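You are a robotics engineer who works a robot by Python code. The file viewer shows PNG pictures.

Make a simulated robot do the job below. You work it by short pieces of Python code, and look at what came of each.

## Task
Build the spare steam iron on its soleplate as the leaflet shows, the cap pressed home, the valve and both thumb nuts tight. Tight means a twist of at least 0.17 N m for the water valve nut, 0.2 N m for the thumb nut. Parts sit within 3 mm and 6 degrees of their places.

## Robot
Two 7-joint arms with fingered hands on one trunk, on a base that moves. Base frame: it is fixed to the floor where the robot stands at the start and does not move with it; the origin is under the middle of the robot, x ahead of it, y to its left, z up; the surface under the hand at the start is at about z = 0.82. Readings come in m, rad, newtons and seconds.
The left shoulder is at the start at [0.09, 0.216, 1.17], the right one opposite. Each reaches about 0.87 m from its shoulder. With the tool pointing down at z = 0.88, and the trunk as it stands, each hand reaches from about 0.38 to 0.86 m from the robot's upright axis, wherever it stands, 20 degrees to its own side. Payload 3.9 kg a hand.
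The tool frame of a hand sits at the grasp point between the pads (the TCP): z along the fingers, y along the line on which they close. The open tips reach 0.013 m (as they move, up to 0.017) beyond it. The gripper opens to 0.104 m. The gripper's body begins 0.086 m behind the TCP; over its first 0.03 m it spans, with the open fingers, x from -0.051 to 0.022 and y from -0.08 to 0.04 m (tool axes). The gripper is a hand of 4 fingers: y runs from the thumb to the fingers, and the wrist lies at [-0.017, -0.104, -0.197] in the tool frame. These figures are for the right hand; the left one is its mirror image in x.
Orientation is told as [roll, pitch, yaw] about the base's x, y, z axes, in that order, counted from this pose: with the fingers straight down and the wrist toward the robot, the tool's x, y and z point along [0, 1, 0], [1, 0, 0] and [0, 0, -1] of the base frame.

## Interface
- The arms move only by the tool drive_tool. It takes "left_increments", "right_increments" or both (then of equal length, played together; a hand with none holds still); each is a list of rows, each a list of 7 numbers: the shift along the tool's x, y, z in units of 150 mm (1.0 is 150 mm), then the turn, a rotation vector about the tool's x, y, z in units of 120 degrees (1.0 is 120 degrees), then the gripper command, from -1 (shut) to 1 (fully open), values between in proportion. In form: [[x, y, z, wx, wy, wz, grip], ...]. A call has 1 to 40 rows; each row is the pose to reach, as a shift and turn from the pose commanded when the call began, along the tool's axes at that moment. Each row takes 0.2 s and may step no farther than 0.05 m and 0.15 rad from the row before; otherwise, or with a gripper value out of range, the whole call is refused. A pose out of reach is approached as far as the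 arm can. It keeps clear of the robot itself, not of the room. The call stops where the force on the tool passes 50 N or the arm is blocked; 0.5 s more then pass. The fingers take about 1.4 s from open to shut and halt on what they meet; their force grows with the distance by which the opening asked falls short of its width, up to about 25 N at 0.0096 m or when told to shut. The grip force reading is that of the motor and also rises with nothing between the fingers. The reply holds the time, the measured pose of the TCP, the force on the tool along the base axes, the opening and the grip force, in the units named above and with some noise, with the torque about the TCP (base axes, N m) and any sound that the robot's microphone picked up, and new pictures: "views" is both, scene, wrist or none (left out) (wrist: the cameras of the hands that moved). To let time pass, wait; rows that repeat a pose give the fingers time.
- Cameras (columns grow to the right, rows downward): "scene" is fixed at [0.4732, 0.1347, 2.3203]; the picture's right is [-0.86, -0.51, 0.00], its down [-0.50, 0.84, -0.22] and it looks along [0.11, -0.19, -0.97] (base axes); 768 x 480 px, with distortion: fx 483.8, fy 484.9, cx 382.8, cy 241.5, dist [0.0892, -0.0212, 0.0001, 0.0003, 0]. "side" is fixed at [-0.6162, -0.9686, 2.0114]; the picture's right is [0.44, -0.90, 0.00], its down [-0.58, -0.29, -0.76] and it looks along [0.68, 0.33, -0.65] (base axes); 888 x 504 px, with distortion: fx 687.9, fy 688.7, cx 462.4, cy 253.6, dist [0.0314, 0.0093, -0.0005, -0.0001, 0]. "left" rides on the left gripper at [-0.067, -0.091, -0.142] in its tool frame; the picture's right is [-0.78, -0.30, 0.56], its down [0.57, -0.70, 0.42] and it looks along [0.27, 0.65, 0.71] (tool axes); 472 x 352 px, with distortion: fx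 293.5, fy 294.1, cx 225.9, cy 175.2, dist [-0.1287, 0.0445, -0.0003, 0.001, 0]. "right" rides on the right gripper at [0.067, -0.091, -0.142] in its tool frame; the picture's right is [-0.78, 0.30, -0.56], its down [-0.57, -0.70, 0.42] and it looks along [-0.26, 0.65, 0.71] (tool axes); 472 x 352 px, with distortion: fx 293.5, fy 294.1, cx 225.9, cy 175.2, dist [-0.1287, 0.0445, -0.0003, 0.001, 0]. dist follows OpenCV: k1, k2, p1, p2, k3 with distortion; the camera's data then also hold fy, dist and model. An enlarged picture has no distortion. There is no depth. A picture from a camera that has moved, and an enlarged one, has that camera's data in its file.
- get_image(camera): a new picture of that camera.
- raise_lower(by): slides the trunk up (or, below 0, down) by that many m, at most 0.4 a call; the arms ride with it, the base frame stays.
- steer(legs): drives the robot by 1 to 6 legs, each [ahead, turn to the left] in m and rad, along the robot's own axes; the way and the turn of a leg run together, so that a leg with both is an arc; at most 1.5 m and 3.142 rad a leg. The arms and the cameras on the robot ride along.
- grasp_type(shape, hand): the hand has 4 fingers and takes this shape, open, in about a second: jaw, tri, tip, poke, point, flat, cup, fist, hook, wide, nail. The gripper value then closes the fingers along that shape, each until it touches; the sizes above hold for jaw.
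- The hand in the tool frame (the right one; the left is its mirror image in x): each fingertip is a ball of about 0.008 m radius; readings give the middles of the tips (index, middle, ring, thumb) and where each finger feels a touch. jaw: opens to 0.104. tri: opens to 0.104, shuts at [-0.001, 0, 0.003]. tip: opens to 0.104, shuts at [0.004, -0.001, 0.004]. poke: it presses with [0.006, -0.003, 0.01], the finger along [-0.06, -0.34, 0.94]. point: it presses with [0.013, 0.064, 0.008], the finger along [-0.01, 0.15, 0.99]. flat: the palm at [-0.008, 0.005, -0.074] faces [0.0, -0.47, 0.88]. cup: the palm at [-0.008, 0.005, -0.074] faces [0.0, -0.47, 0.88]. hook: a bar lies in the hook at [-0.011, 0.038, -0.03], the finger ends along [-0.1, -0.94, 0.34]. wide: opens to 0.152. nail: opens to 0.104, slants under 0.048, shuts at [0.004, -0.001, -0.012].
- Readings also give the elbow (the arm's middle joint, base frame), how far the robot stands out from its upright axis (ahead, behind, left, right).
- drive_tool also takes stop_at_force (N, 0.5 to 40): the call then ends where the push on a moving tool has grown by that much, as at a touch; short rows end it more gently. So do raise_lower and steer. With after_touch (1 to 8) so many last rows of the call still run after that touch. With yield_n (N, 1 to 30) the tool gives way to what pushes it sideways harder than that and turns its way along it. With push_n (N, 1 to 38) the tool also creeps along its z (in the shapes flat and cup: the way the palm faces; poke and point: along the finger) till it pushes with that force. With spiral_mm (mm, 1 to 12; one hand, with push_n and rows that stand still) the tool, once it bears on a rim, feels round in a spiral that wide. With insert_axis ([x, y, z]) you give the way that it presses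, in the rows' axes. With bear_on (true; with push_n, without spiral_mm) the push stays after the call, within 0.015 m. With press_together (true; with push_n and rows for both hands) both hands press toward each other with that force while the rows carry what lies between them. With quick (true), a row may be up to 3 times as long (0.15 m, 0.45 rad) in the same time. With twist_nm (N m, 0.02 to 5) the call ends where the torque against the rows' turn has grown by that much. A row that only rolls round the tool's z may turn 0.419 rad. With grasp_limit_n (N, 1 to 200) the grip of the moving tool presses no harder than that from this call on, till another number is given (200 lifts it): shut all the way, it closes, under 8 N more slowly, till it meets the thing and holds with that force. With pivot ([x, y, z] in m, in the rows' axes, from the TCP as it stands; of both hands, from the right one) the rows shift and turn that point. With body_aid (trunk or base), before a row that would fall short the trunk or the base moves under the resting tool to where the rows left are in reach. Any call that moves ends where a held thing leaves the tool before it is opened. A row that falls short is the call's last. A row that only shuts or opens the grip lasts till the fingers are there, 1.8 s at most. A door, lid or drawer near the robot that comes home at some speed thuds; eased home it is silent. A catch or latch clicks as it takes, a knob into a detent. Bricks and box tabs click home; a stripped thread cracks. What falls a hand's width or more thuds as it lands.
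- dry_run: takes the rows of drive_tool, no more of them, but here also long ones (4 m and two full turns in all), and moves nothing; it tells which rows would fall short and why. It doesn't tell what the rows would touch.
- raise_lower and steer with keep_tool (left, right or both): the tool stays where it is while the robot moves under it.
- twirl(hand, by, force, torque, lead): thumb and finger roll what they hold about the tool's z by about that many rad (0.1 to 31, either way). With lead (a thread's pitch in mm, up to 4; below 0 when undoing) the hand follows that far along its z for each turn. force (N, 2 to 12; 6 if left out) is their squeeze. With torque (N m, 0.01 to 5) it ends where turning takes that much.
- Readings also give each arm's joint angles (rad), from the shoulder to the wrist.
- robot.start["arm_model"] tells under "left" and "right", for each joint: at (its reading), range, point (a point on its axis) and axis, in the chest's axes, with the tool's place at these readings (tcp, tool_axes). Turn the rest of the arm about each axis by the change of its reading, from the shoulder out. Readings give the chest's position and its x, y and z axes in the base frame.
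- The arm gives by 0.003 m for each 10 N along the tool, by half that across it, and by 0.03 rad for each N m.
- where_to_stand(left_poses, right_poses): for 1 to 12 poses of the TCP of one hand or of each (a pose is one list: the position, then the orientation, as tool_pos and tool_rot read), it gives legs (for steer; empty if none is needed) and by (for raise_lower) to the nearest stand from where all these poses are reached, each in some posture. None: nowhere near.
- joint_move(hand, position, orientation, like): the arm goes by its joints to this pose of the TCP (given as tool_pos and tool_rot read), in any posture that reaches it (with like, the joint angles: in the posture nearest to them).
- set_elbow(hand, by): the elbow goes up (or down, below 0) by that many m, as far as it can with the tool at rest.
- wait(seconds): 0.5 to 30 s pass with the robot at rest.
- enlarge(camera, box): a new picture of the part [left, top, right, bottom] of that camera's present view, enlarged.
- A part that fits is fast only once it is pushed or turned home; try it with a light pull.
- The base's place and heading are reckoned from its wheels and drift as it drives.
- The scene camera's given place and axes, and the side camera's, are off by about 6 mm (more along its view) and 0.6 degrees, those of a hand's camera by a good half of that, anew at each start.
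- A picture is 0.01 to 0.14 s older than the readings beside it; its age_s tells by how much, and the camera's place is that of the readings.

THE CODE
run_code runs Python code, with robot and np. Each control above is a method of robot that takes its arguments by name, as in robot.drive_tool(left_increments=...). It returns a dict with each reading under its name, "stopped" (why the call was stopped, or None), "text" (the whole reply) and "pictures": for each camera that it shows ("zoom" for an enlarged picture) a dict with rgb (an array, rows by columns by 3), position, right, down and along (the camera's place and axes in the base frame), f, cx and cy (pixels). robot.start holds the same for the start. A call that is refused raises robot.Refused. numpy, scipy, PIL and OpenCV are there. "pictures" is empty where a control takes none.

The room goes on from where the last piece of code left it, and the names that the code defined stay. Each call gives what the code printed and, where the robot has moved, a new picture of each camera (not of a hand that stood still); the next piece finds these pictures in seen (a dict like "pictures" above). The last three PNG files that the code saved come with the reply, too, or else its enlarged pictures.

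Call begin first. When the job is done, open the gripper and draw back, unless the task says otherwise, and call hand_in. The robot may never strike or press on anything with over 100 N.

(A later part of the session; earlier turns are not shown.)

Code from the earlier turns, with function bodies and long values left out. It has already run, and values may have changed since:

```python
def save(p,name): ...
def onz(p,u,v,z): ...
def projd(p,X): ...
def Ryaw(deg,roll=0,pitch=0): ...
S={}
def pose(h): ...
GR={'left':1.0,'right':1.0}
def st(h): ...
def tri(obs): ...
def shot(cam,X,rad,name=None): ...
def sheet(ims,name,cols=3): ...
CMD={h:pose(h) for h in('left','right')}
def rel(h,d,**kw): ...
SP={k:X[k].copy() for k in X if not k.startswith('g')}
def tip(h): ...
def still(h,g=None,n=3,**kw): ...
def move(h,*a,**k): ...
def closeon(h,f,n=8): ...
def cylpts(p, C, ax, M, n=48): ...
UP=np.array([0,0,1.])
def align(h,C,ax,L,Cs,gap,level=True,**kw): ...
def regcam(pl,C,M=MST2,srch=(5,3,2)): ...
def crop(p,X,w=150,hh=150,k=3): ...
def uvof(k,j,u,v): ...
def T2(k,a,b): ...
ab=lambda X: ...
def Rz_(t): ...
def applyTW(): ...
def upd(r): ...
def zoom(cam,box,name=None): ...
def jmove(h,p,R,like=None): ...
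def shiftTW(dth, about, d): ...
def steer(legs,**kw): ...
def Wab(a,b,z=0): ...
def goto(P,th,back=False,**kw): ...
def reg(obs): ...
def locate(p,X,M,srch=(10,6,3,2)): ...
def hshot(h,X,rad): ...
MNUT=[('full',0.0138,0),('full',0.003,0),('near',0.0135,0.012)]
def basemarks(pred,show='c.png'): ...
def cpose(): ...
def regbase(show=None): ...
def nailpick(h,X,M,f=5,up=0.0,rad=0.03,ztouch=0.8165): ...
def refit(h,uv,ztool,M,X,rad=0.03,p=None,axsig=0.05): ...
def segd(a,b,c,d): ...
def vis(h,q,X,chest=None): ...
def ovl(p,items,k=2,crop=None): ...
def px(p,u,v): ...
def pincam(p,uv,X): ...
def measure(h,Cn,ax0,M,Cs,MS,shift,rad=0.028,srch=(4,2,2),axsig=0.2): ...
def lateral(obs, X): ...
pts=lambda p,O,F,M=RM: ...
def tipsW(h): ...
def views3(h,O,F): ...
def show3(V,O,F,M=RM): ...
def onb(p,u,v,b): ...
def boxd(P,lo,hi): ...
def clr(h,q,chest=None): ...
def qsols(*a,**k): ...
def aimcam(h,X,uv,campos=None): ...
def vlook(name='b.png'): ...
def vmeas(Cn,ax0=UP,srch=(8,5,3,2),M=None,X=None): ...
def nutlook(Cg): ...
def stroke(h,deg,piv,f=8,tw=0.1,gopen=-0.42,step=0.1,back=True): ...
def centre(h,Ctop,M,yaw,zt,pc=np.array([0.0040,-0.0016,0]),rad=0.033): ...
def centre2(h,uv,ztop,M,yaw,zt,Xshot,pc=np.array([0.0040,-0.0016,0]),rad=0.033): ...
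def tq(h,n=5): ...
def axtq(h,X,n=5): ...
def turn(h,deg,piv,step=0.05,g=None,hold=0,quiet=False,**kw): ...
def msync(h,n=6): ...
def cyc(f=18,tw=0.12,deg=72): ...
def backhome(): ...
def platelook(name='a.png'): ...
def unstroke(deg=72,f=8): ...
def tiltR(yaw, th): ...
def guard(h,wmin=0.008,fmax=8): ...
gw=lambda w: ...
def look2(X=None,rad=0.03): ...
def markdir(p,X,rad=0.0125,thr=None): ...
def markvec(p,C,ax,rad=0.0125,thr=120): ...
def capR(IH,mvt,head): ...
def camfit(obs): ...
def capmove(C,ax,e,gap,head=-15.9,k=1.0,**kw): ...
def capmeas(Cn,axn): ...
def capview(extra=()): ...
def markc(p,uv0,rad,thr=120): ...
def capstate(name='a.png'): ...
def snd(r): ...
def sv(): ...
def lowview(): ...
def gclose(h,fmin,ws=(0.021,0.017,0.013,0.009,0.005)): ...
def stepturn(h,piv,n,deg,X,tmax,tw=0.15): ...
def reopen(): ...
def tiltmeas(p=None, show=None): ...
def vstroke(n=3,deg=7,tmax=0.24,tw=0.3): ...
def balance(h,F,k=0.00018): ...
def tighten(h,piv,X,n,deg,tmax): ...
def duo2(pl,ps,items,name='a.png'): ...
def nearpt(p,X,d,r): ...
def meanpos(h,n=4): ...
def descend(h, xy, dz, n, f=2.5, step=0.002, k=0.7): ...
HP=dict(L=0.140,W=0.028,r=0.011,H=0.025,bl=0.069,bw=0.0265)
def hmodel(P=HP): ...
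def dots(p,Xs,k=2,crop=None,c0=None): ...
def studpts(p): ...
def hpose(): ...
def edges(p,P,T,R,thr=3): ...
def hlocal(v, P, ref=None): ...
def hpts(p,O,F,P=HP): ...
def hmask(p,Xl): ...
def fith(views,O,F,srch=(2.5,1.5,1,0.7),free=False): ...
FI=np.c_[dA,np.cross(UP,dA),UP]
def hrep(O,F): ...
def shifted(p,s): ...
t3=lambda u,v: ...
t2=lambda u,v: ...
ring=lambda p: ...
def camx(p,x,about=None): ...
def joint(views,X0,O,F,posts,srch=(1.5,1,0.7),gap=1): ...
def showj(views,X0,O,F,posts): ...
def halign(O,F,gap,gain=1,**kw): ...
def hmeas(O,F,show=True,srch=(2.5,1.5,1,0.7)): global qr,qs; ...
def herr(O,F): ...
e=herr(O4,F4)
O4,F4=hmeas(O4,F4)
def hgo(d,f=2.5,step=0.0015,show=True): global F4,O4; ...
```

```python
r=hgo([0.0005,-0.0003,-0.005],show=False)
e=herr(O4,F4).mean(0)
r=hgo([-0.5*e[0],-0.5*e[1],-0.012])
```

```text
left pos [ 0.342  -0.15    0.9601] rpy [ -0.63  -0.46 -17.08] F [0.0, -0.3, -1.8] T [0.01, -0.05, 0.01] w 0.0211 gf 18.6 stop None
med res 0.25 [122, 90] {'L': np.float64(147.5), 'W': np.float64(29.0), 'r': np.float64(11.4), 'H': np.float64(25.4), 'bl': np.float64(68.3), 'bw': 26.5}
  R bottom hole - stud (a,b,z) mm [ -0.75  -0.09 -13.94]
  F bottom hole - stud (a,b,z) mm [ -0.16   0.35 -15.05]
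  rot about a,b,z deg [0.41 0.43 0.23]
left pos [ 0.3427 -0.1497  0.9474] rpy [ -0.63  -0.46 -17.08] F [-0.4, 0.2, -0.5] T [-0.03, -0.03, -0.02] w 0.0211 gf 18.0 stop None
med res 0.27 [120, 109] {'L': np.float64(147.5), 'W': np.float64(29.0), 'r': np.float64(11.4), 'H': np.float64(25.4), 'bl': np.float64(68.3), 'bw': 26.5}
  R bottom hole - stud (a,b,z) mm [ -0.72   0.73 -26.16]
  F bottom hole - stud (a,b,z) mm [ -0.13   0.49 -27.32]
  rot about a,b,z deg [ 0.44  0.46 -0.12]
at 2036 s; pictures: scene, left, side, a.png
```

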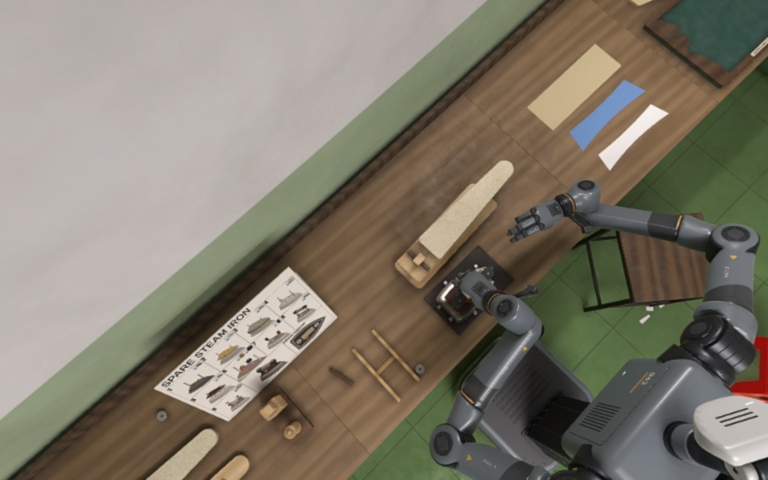

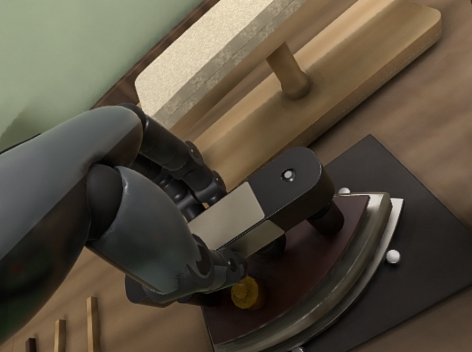

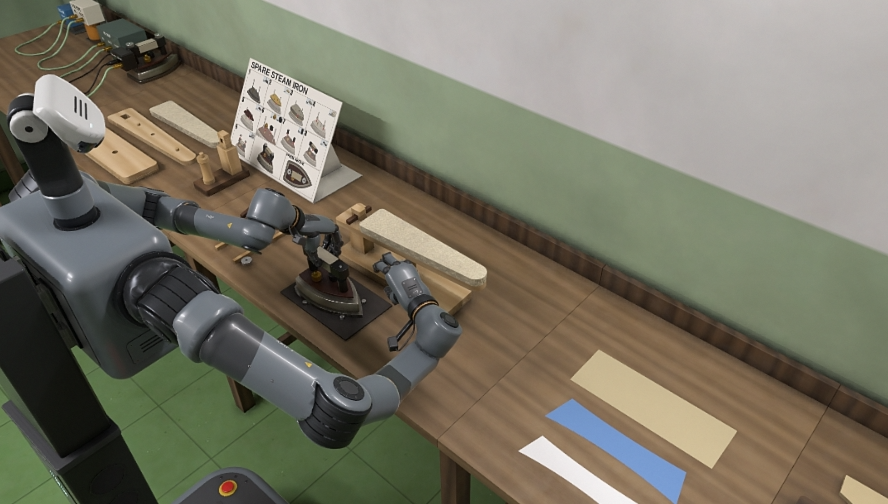

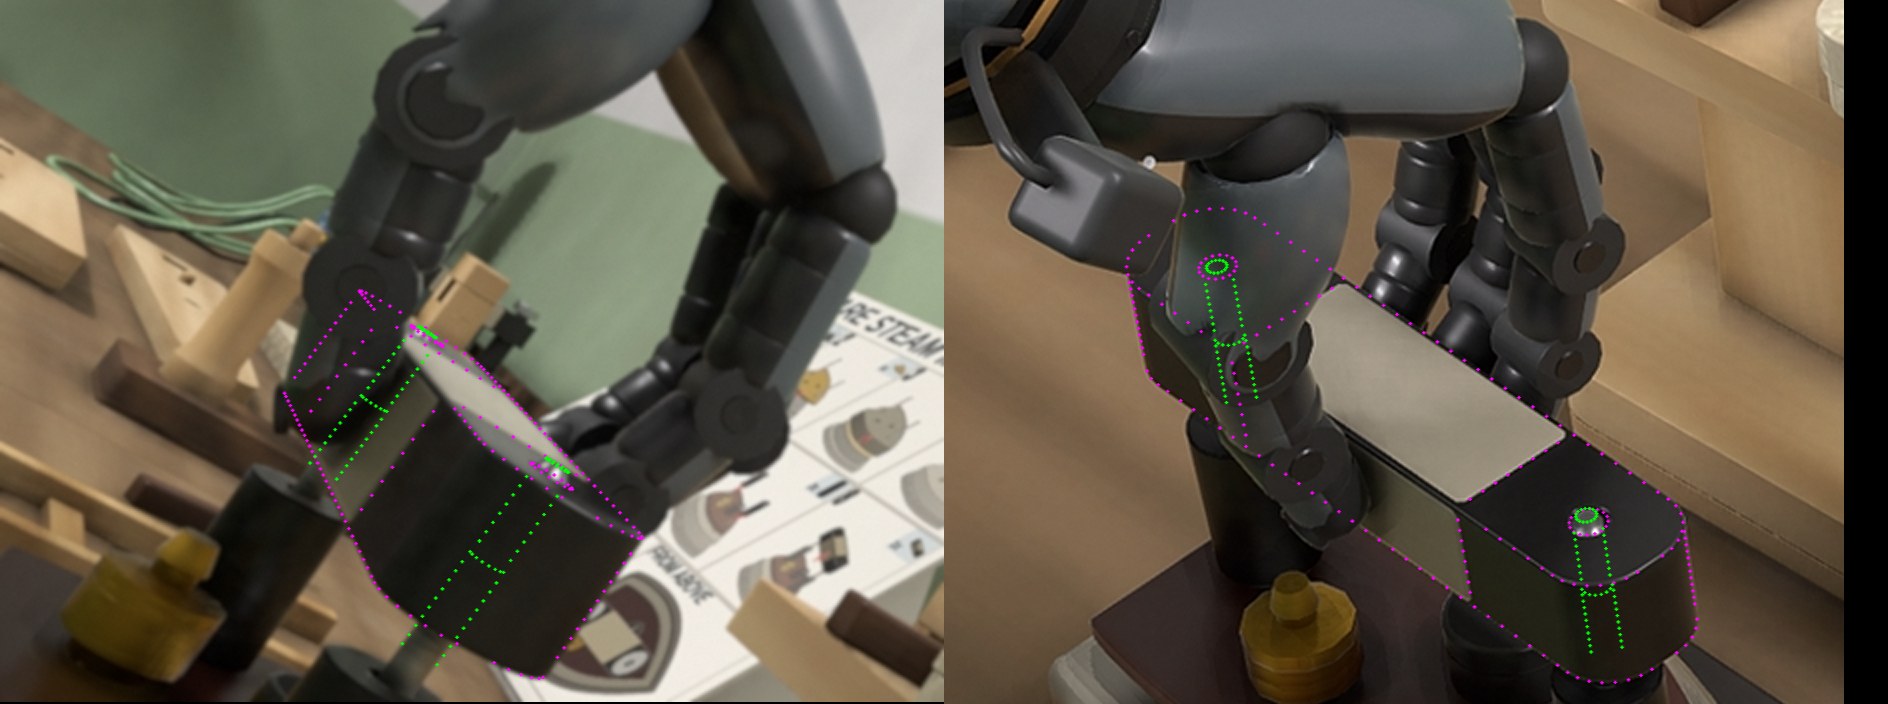

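```python
r=hgo([0.0002,-0.0003,-0.020],f=4);print(r['stopped'])
```

```text
STOPPED stopped in row 12 (left hand): the force on the tool changed by as much as was asked; the commanded pose now lies on the row's line, as far along as the tool got
left pos [ 0.342  -0.1509  0.9335] rpy [ -0.63  -0.46 -17.08] F [0.1, -0.1, 0.5] T [0.0, -0.01, -0.01] w 0.0211 gf 18.3 stop stopped in row 12 (left hand): the force on the tool changed by as much as was asked; the commanded pose now lies on the row's line, as far along as the tool got
med res 0.26 [116, 94] {'L': np.float64(147.5), 'W': np.float64(29.0), 'r': np.float64(11.4), 'H': np.float64(25.4), 'bl': np.float64(68.3), 'bw': 26.5}
  R bottom hole - stud (a,b,z) mm [  0.31  -0.64 -40.13]
  F bottom hole - stud (a,b,z) mm [  0.9   -0.55 -40.2 ]
  rot about a,b,z deg [ 0.69 -0.1   0.05]
stopped in row 12 (left hand): the force on the tool changed by as much as was asked; the commanded pose now lies on the row's line, as far along as the tool got
at 2038 s; pictures: scene, left, side, a.png
```

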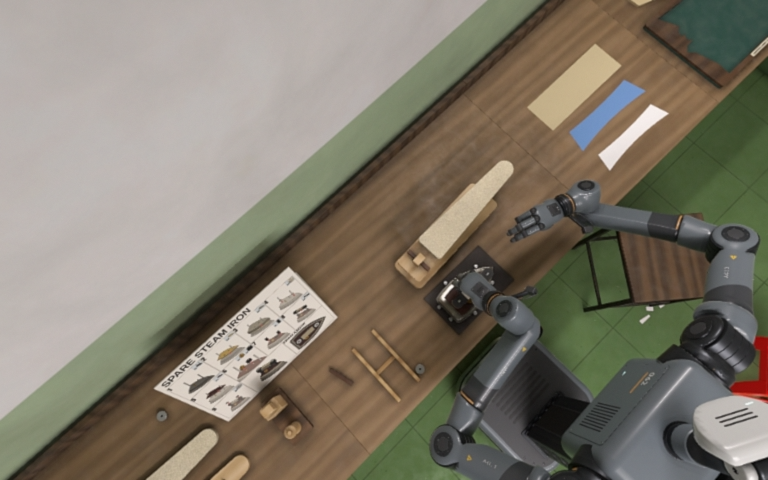

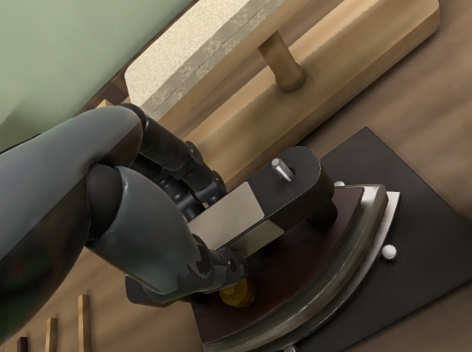

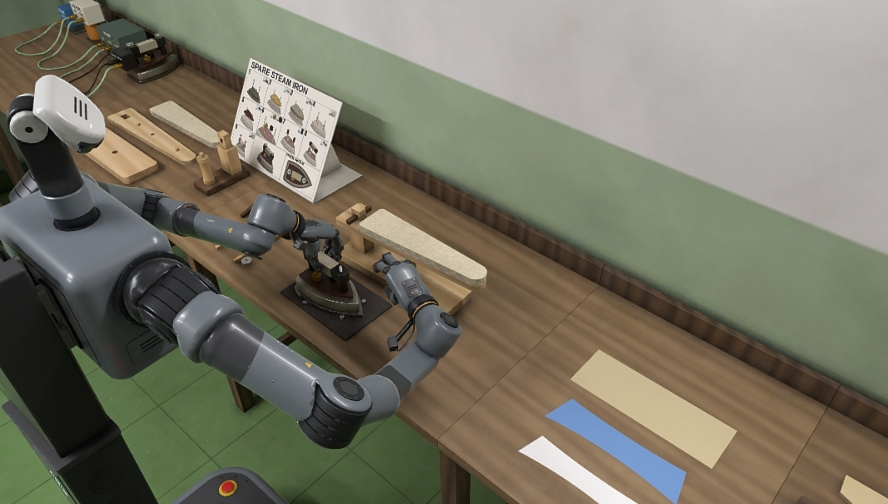

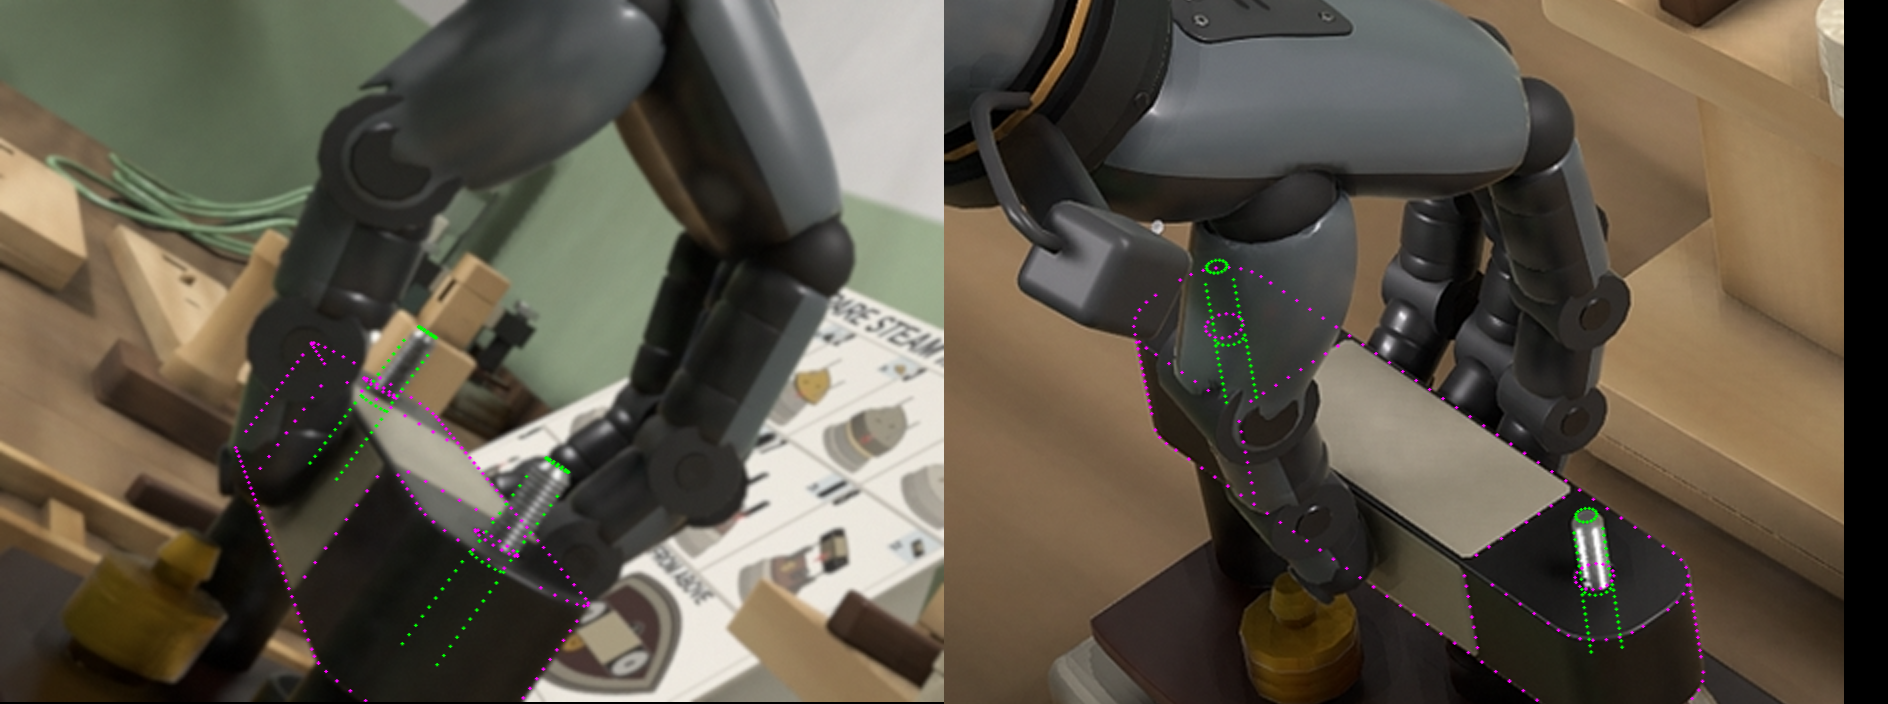

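```python
h='left';still(h,g=gw(0.032),n=4);still(h,g=gw(0.042),n=3);st(h);tip(h)
rel(h,[0,0,0.085],step=0.01,stop_at_force=4)
N1=np.array([0.3488,0.1199,0.8333]);print(ab(N1))
move(h,[0.37,0.11,1.0],Ryaw(-16),via=[([0.37,-0.03,1.03],Ryaw(-16))],check=True);msync(h,2)
O4,F4=hmeas(O4,F4)
pN=hshot(h,N1,0.06);pc=shot('scene',N1,0.05)
save(ovl(pN,[(N1,UP,MNUT)],2),'b.png');save(ovl(pc,[(N1,UP,MNUT)],2),'c.png')
```

```text
left pos [ 0.3422 -0.151   0.9332] rpy [ -0.63  -0.46 -17.08] F [0.8, 0.4, 0.1] T [0.01, 0.04, 0.01] w 0.0429 gf 0.1 stop None
 tips [[-0.0092, 0.0288, 0.0037], [0.0107, 0.0284, 0.004], [0.0323, 0.0292, 0.0001], [-0.0002, -0.03, 0.0018]] touch None
[-0.2045 -0.0628]
msync [0.3704 0.113  0.9993] [ -0.06   0.09 -16.22]
med res 0.27 [119, 114] {'L': np.float64(147.5), 'W': np.float64(29.0), 'r': np.float64(11.4), 'H': np.float64(25.4), 'bl': np.float64(68.3), 'bw': 26.5}
  R bottom hole - stud (a,b,z) mm [ -0.19   0.08 -40.8 ]
  F bottom hole - stud (a,b,z) mm [  0.4   -0.12 -40.77]
  rot about a,b,z deg [ 2.49 -0.15 -0.1 ]
at 2048 s; pictures: scene, left, side, a.png, b.png, c.png
```

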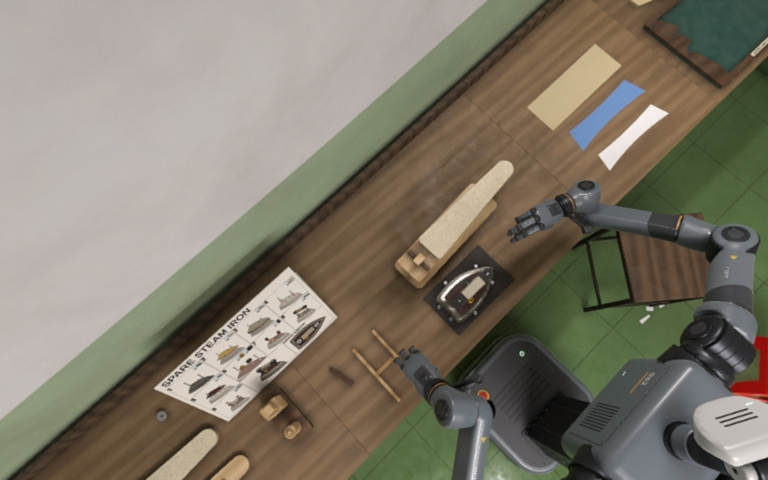

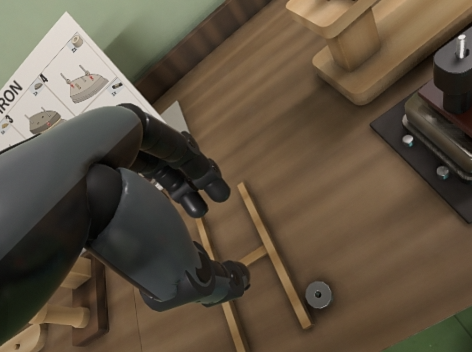

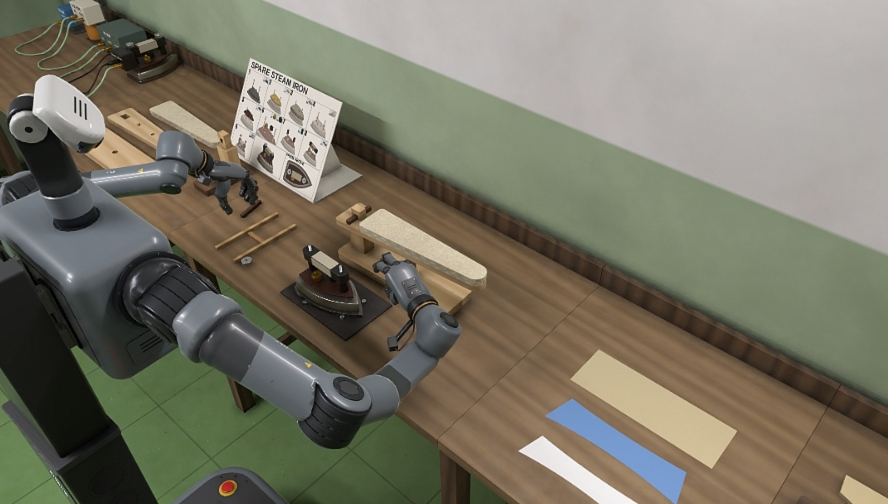

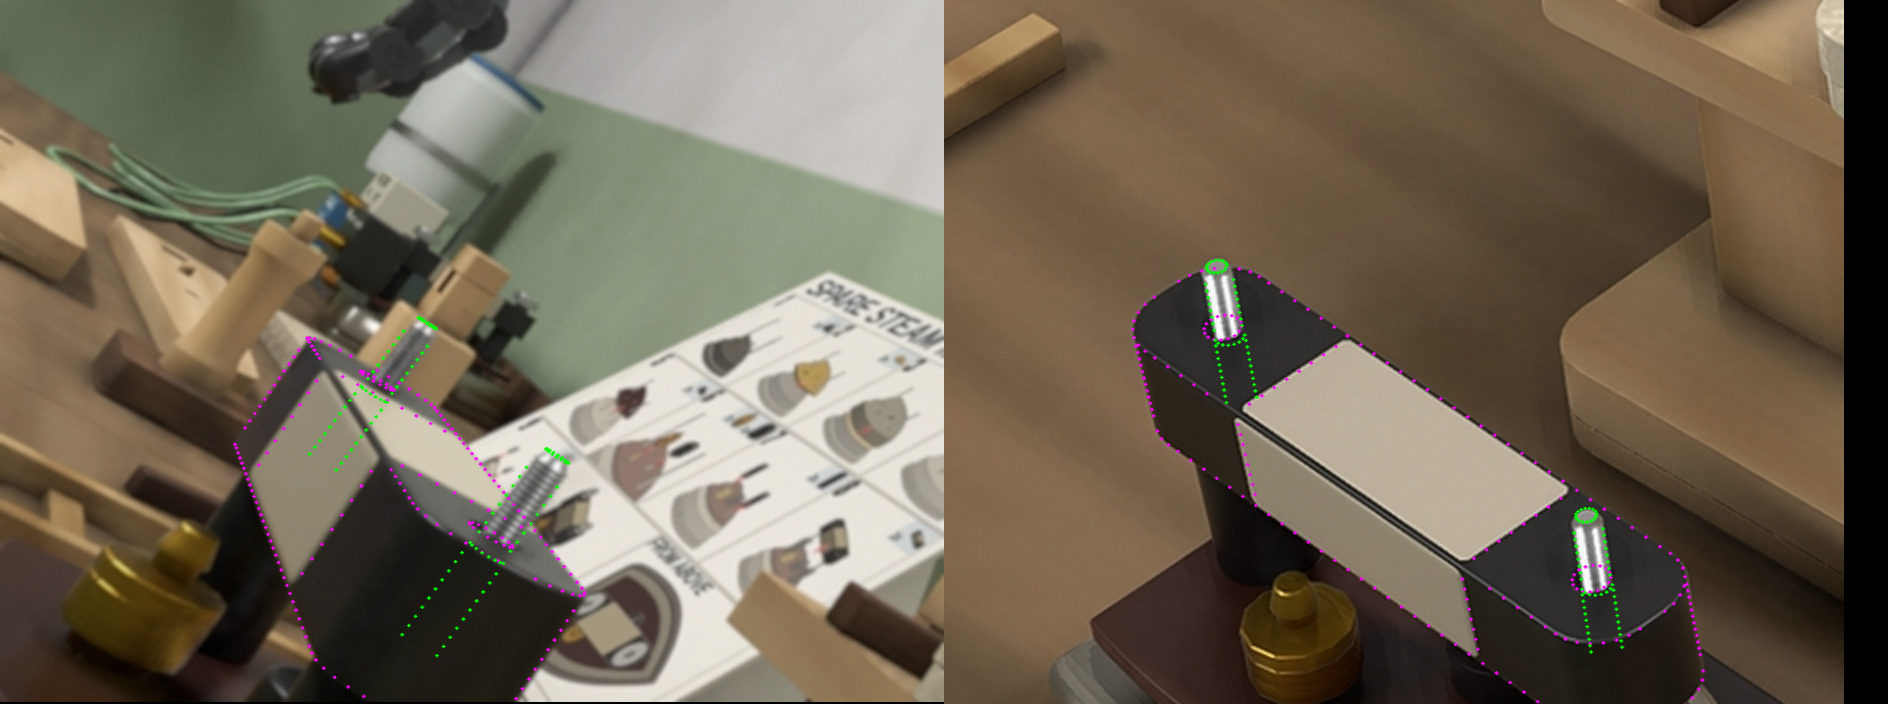

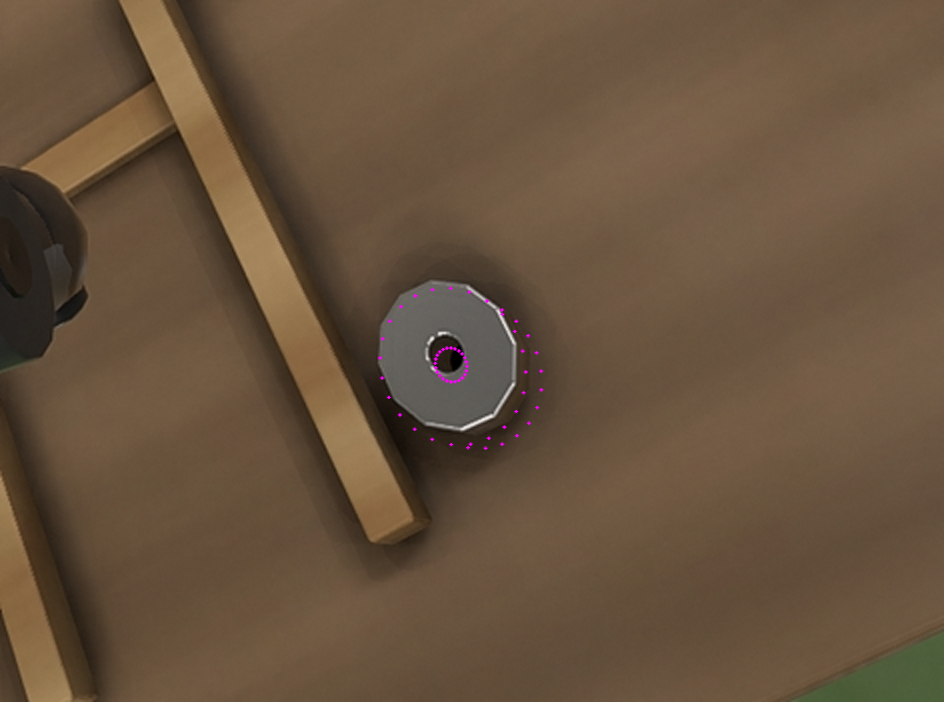

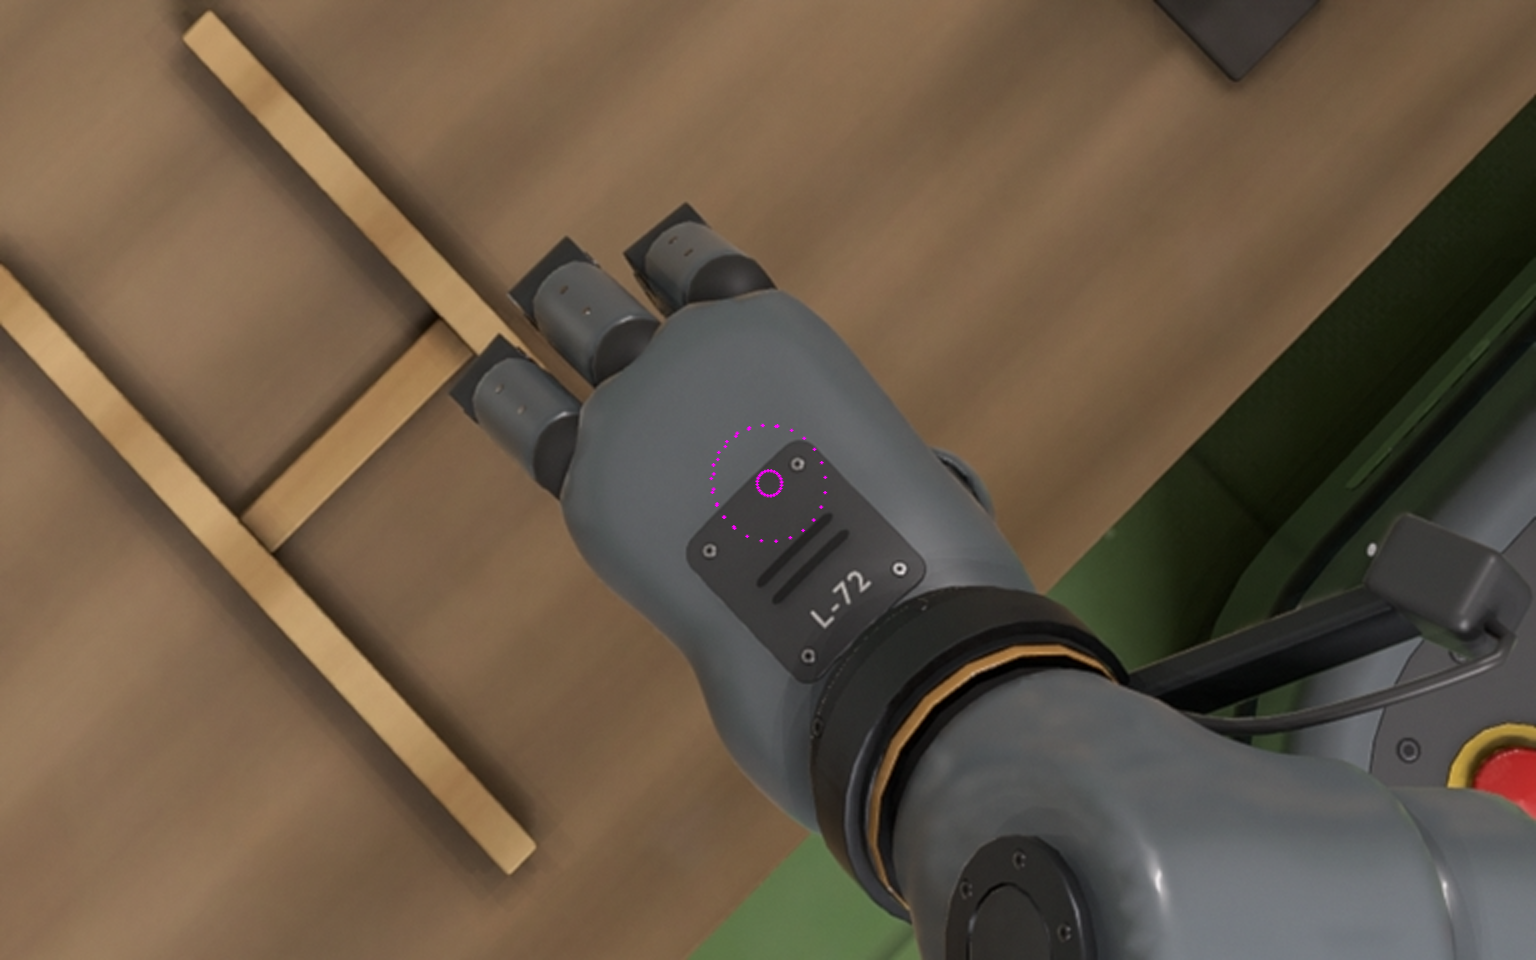

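```python
ps=shot('side',N1,0.02);pN=hshot('left',N1,0.03)
X,res=tri([(pN,tuple(projd(pN,N1)))]*1+[(ps,tuple(projd(ps,N1)))])
sheet([ovl(pN,[(N1,UP,MNUT)],2,(900,700)),ovl(ps,[(N1,UP,MNUT[:2])],5,(900,700))],'a.png',2)
```

```text
at 2048 s; pictures: a.png
```

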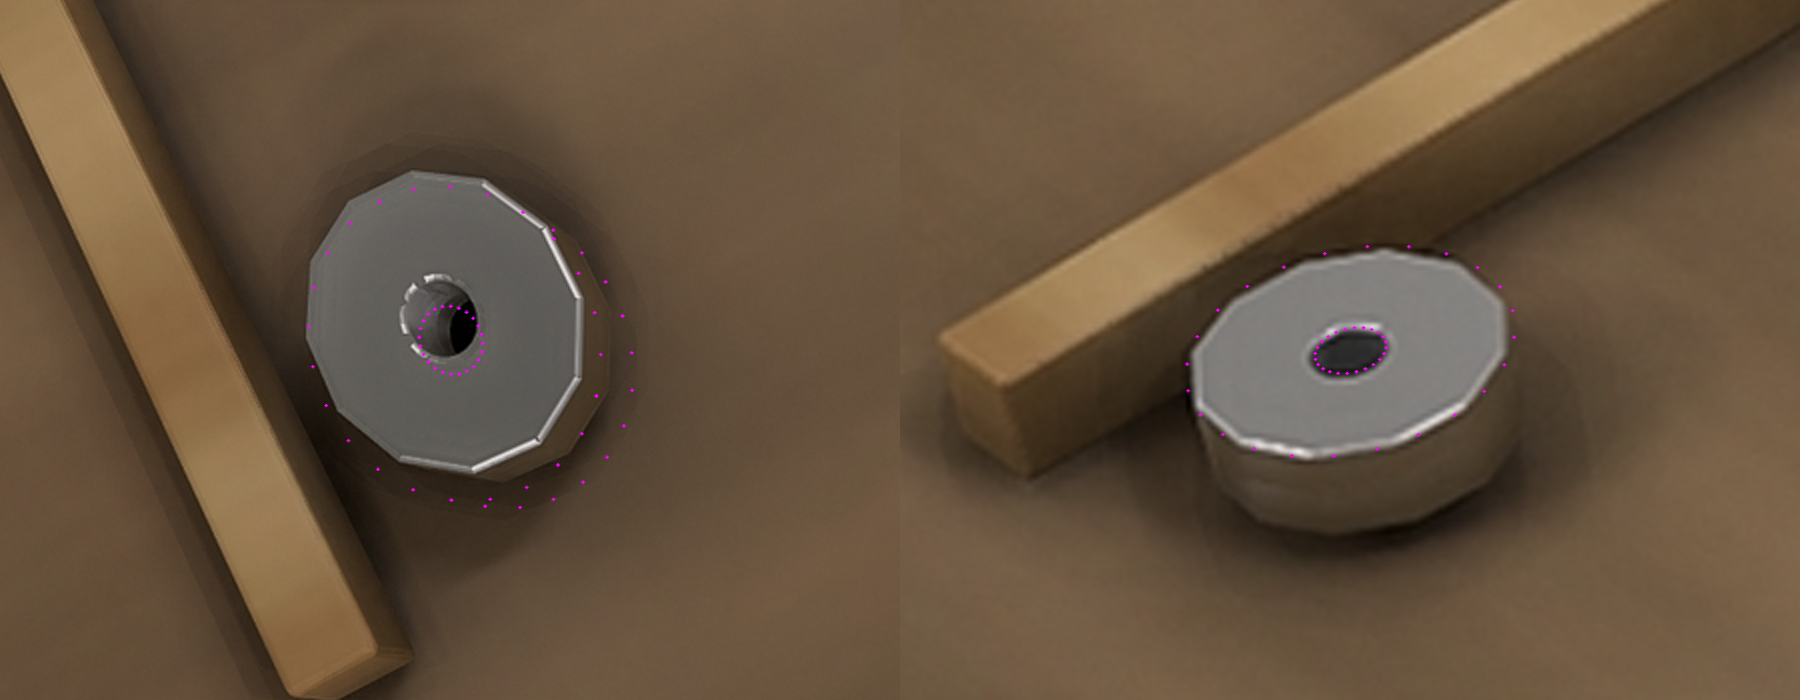

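```python
MNUT=[('full',0.0132,0),('full',0.0034,0),('near',0.0132,0.0085)]
X=onz(pN,*px(pN,443,318),0.8333);X=locate(pN,X,MNUT,srch=(2,1.5,1));print(X,ab(X))
for uv in[(165,0),(382,645),(75,165),(290,690)]:print(ab(onz(pN,*px(pN,*uv),0.831))-ab(X))
upd(robot.grasp_type(shape='tri',hand=h));GR[h]=1
Rg=Ryaw(-28);offL=np.array([0.001,0.0,0])
move(h,np.r_[X[:2],0.90]-Rg@offL,Rg,g=gw(0.035),step=0.02,check=True);msync(h,2)
move(h,np.r_[X[:2],0.856]-Rg@offL,Rg,step=0.01,stop_at_force=3);msync(h,2);tip(h)
p=hshot(h,X,0.04);X2=locate(p,X,MNUT,srch=(4,3,2,1.5));print(X2,(X2-X)*1000,'in tool',(CMD[h][1].T@(X2-CMD[h][0])*1000).round(2))
ps=shot('side',N1+[0,0,0.01],0.02)
sheet([ovl(p,[(X2,UP,MNUT)],2,(900,700)),ovl(ps,[(N1,UP,MNUT[:2])],2.5,(900,700))],'a.png',2)
```

```text
[0.3507 0.1192 0.8333] [-0.2043 -0.0608]
[-0.0103  0.0401]
[-0.0202 -0.0212]
[-0.0271  0.0303]
[-0.0302 -0.0209]
msync [0.3494 0.116  0.9015] [ -0.17  -0.06 -28.2 ]
msync [0.3529 0.1174 0.8545] [ -0.06   0.   -27.62]
 tips [[-0.0089, 0.0246, 0.0039], [0.0104, 0.0242, 0.0049], [0.0301, -0.0066, -0.0542], [-0.0004, -0.0273, 0.0029]] touch None
[0.3519 0.118  0.8333] [ 1.1292 -1.1868  0.    ] in tool [ 0.02 -1.18 21.2 ]
at 2055 s; pictures: scene, left, side, a.png
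```

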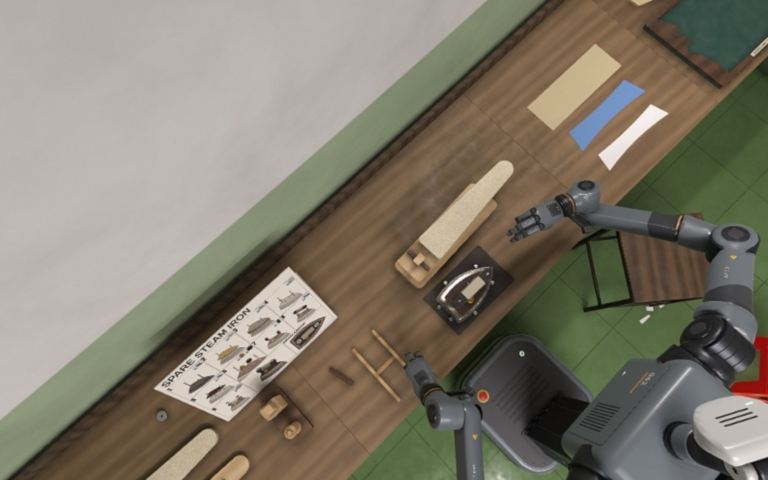

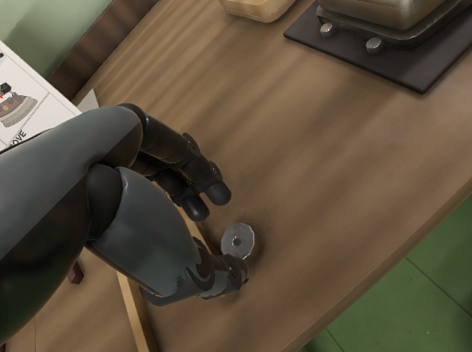

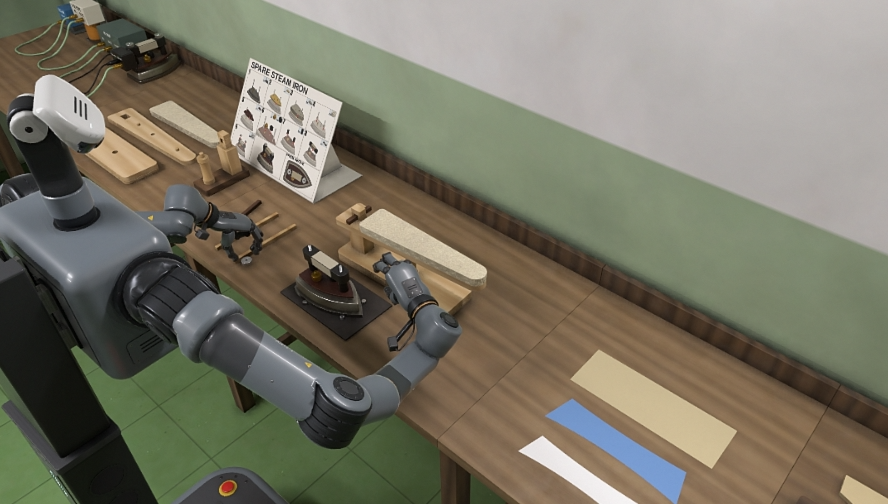

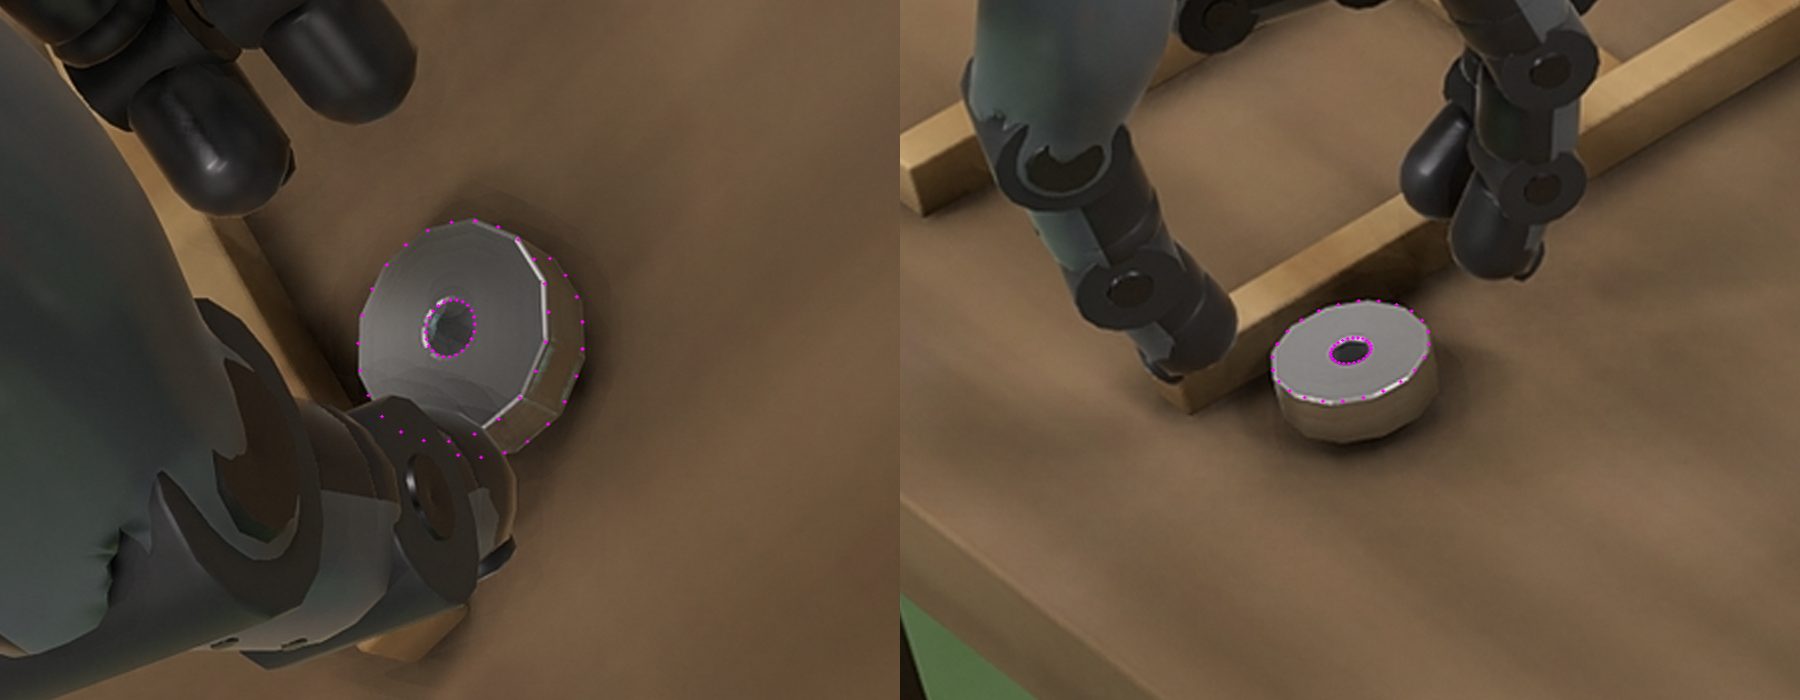

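```python
offL=np.array([0.0015,-0.001,0])
r=move(h,np.r_[X2[:2],0.829]-Rg@offL,Rg,step=0.002,stop_at_force=2);st(h);tip(h)
assert r['stopped'] and S['left_tool_pos'][2]<0.8355
closeon(h,4);closeon(h,8,n=3);msync(h,2)
p1=hshot(h,X2,0.04)
z0=CMD[h][0][2];rel(h,[0,0,0.02],step=0.005);upd(robot.wait(seconds=1));msync(h,2);tip(h)
Xn=X2+[0,0,CMD[h][0][2]-z0];p=hshot(h,Xn,0.04);ps=shot('side',N1+[0,0,0.02],0.02)
sheet([ovl(p,[(Xn,UP,MNUT)],2,(900,700)),ovl(ps,[(N1+Xn-X2,UP,MNUT)],2.5,(900,700))],'a.png',2)
```

```text
STOPPED stopped in row 13 (left hand): the force on the tool changed by as much as was asked; the commanded pose now lies on the row's line, as far along as the tool got
left pos [0.3518 0.1171 0.8311] rpy [  0.23   0.   -27.97] F [-0.4, -0.3, 0.4] T [0.0, 0.0, 0.01] w 0.035 gf 0.1 stop stopped in row 13 (left hand): the force on the tool changed by as much as was asked; the commanded pose now lies on the row's line, as far along as the tool got
 tips [[-0.0089, 0.0246, 0.0039], [0.0104, 0.0242, 0.0049], [0.0301, -0.0066, -0.0542], [-0.0002, -0.0261, 0.0033]] touch [None, None, None, [-0.004, -0.0297, 0.0129]]
left pos [0.3498 0.1173 0.8335] rpy [  0.23  -0.11 -27.97] F [-1.2, 0.3, -0.8] T [-0.01, 0.0, 0.03] w 0.0177 gf 4.1 stop None
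 tips [[-0.008, 0.0164, 0.0039], [0.0107, 0.0162, 0.0045], [0.0298, -0.0058, -0.0609], [0.0, -0.0203, 0.0031]] touch [[-0.0045, 0.0113, 0.0038], [0.0092, 0.0107, 0.0036], None, [0.0015, -0.0143, 0.0029]]
left pos [0.3498 0.1172 0.8334] rpy [  0.23  -0.11 -27.97] F [-1.0, 0.1, 0.1] T [0.0, 0.0, -0.04] w 0.0179 gf 8.1 stop None
 tips [[-0.008, 0.0164, 0.0039], [0.0107, 0.0162, 0.0045], [0.0305, -0.004, -0.0638], [-0.0004, -0.019, 0.0039]] touch [[-0.0052, 0.0119, 0.0043], [0.0087, 0.0108, 0.0046], None, [0.0012, -0.0135, 0.0039]]
msync [0.3498 0.1172 0.8334] [  0.23  -0.11 -27.97]
msync [0.3518 0.1171 0.8528] [  0.23  -0.11 -27.97]
 tips [[-0.008, 0.0164, 0.0039], [0.0107, 0.0162, 0.0045], [0.0305, -0.004, -0.0638], [-0.0004, -0.019, 0.0039]] touch [[-0.005, 0.0107, 0.0039], [0.0092, 0.0108, 0.0048], None, [0.0013, -0.0128, 0.0031]]
at 2066 s; pictures: scene, left, side, a.png
```

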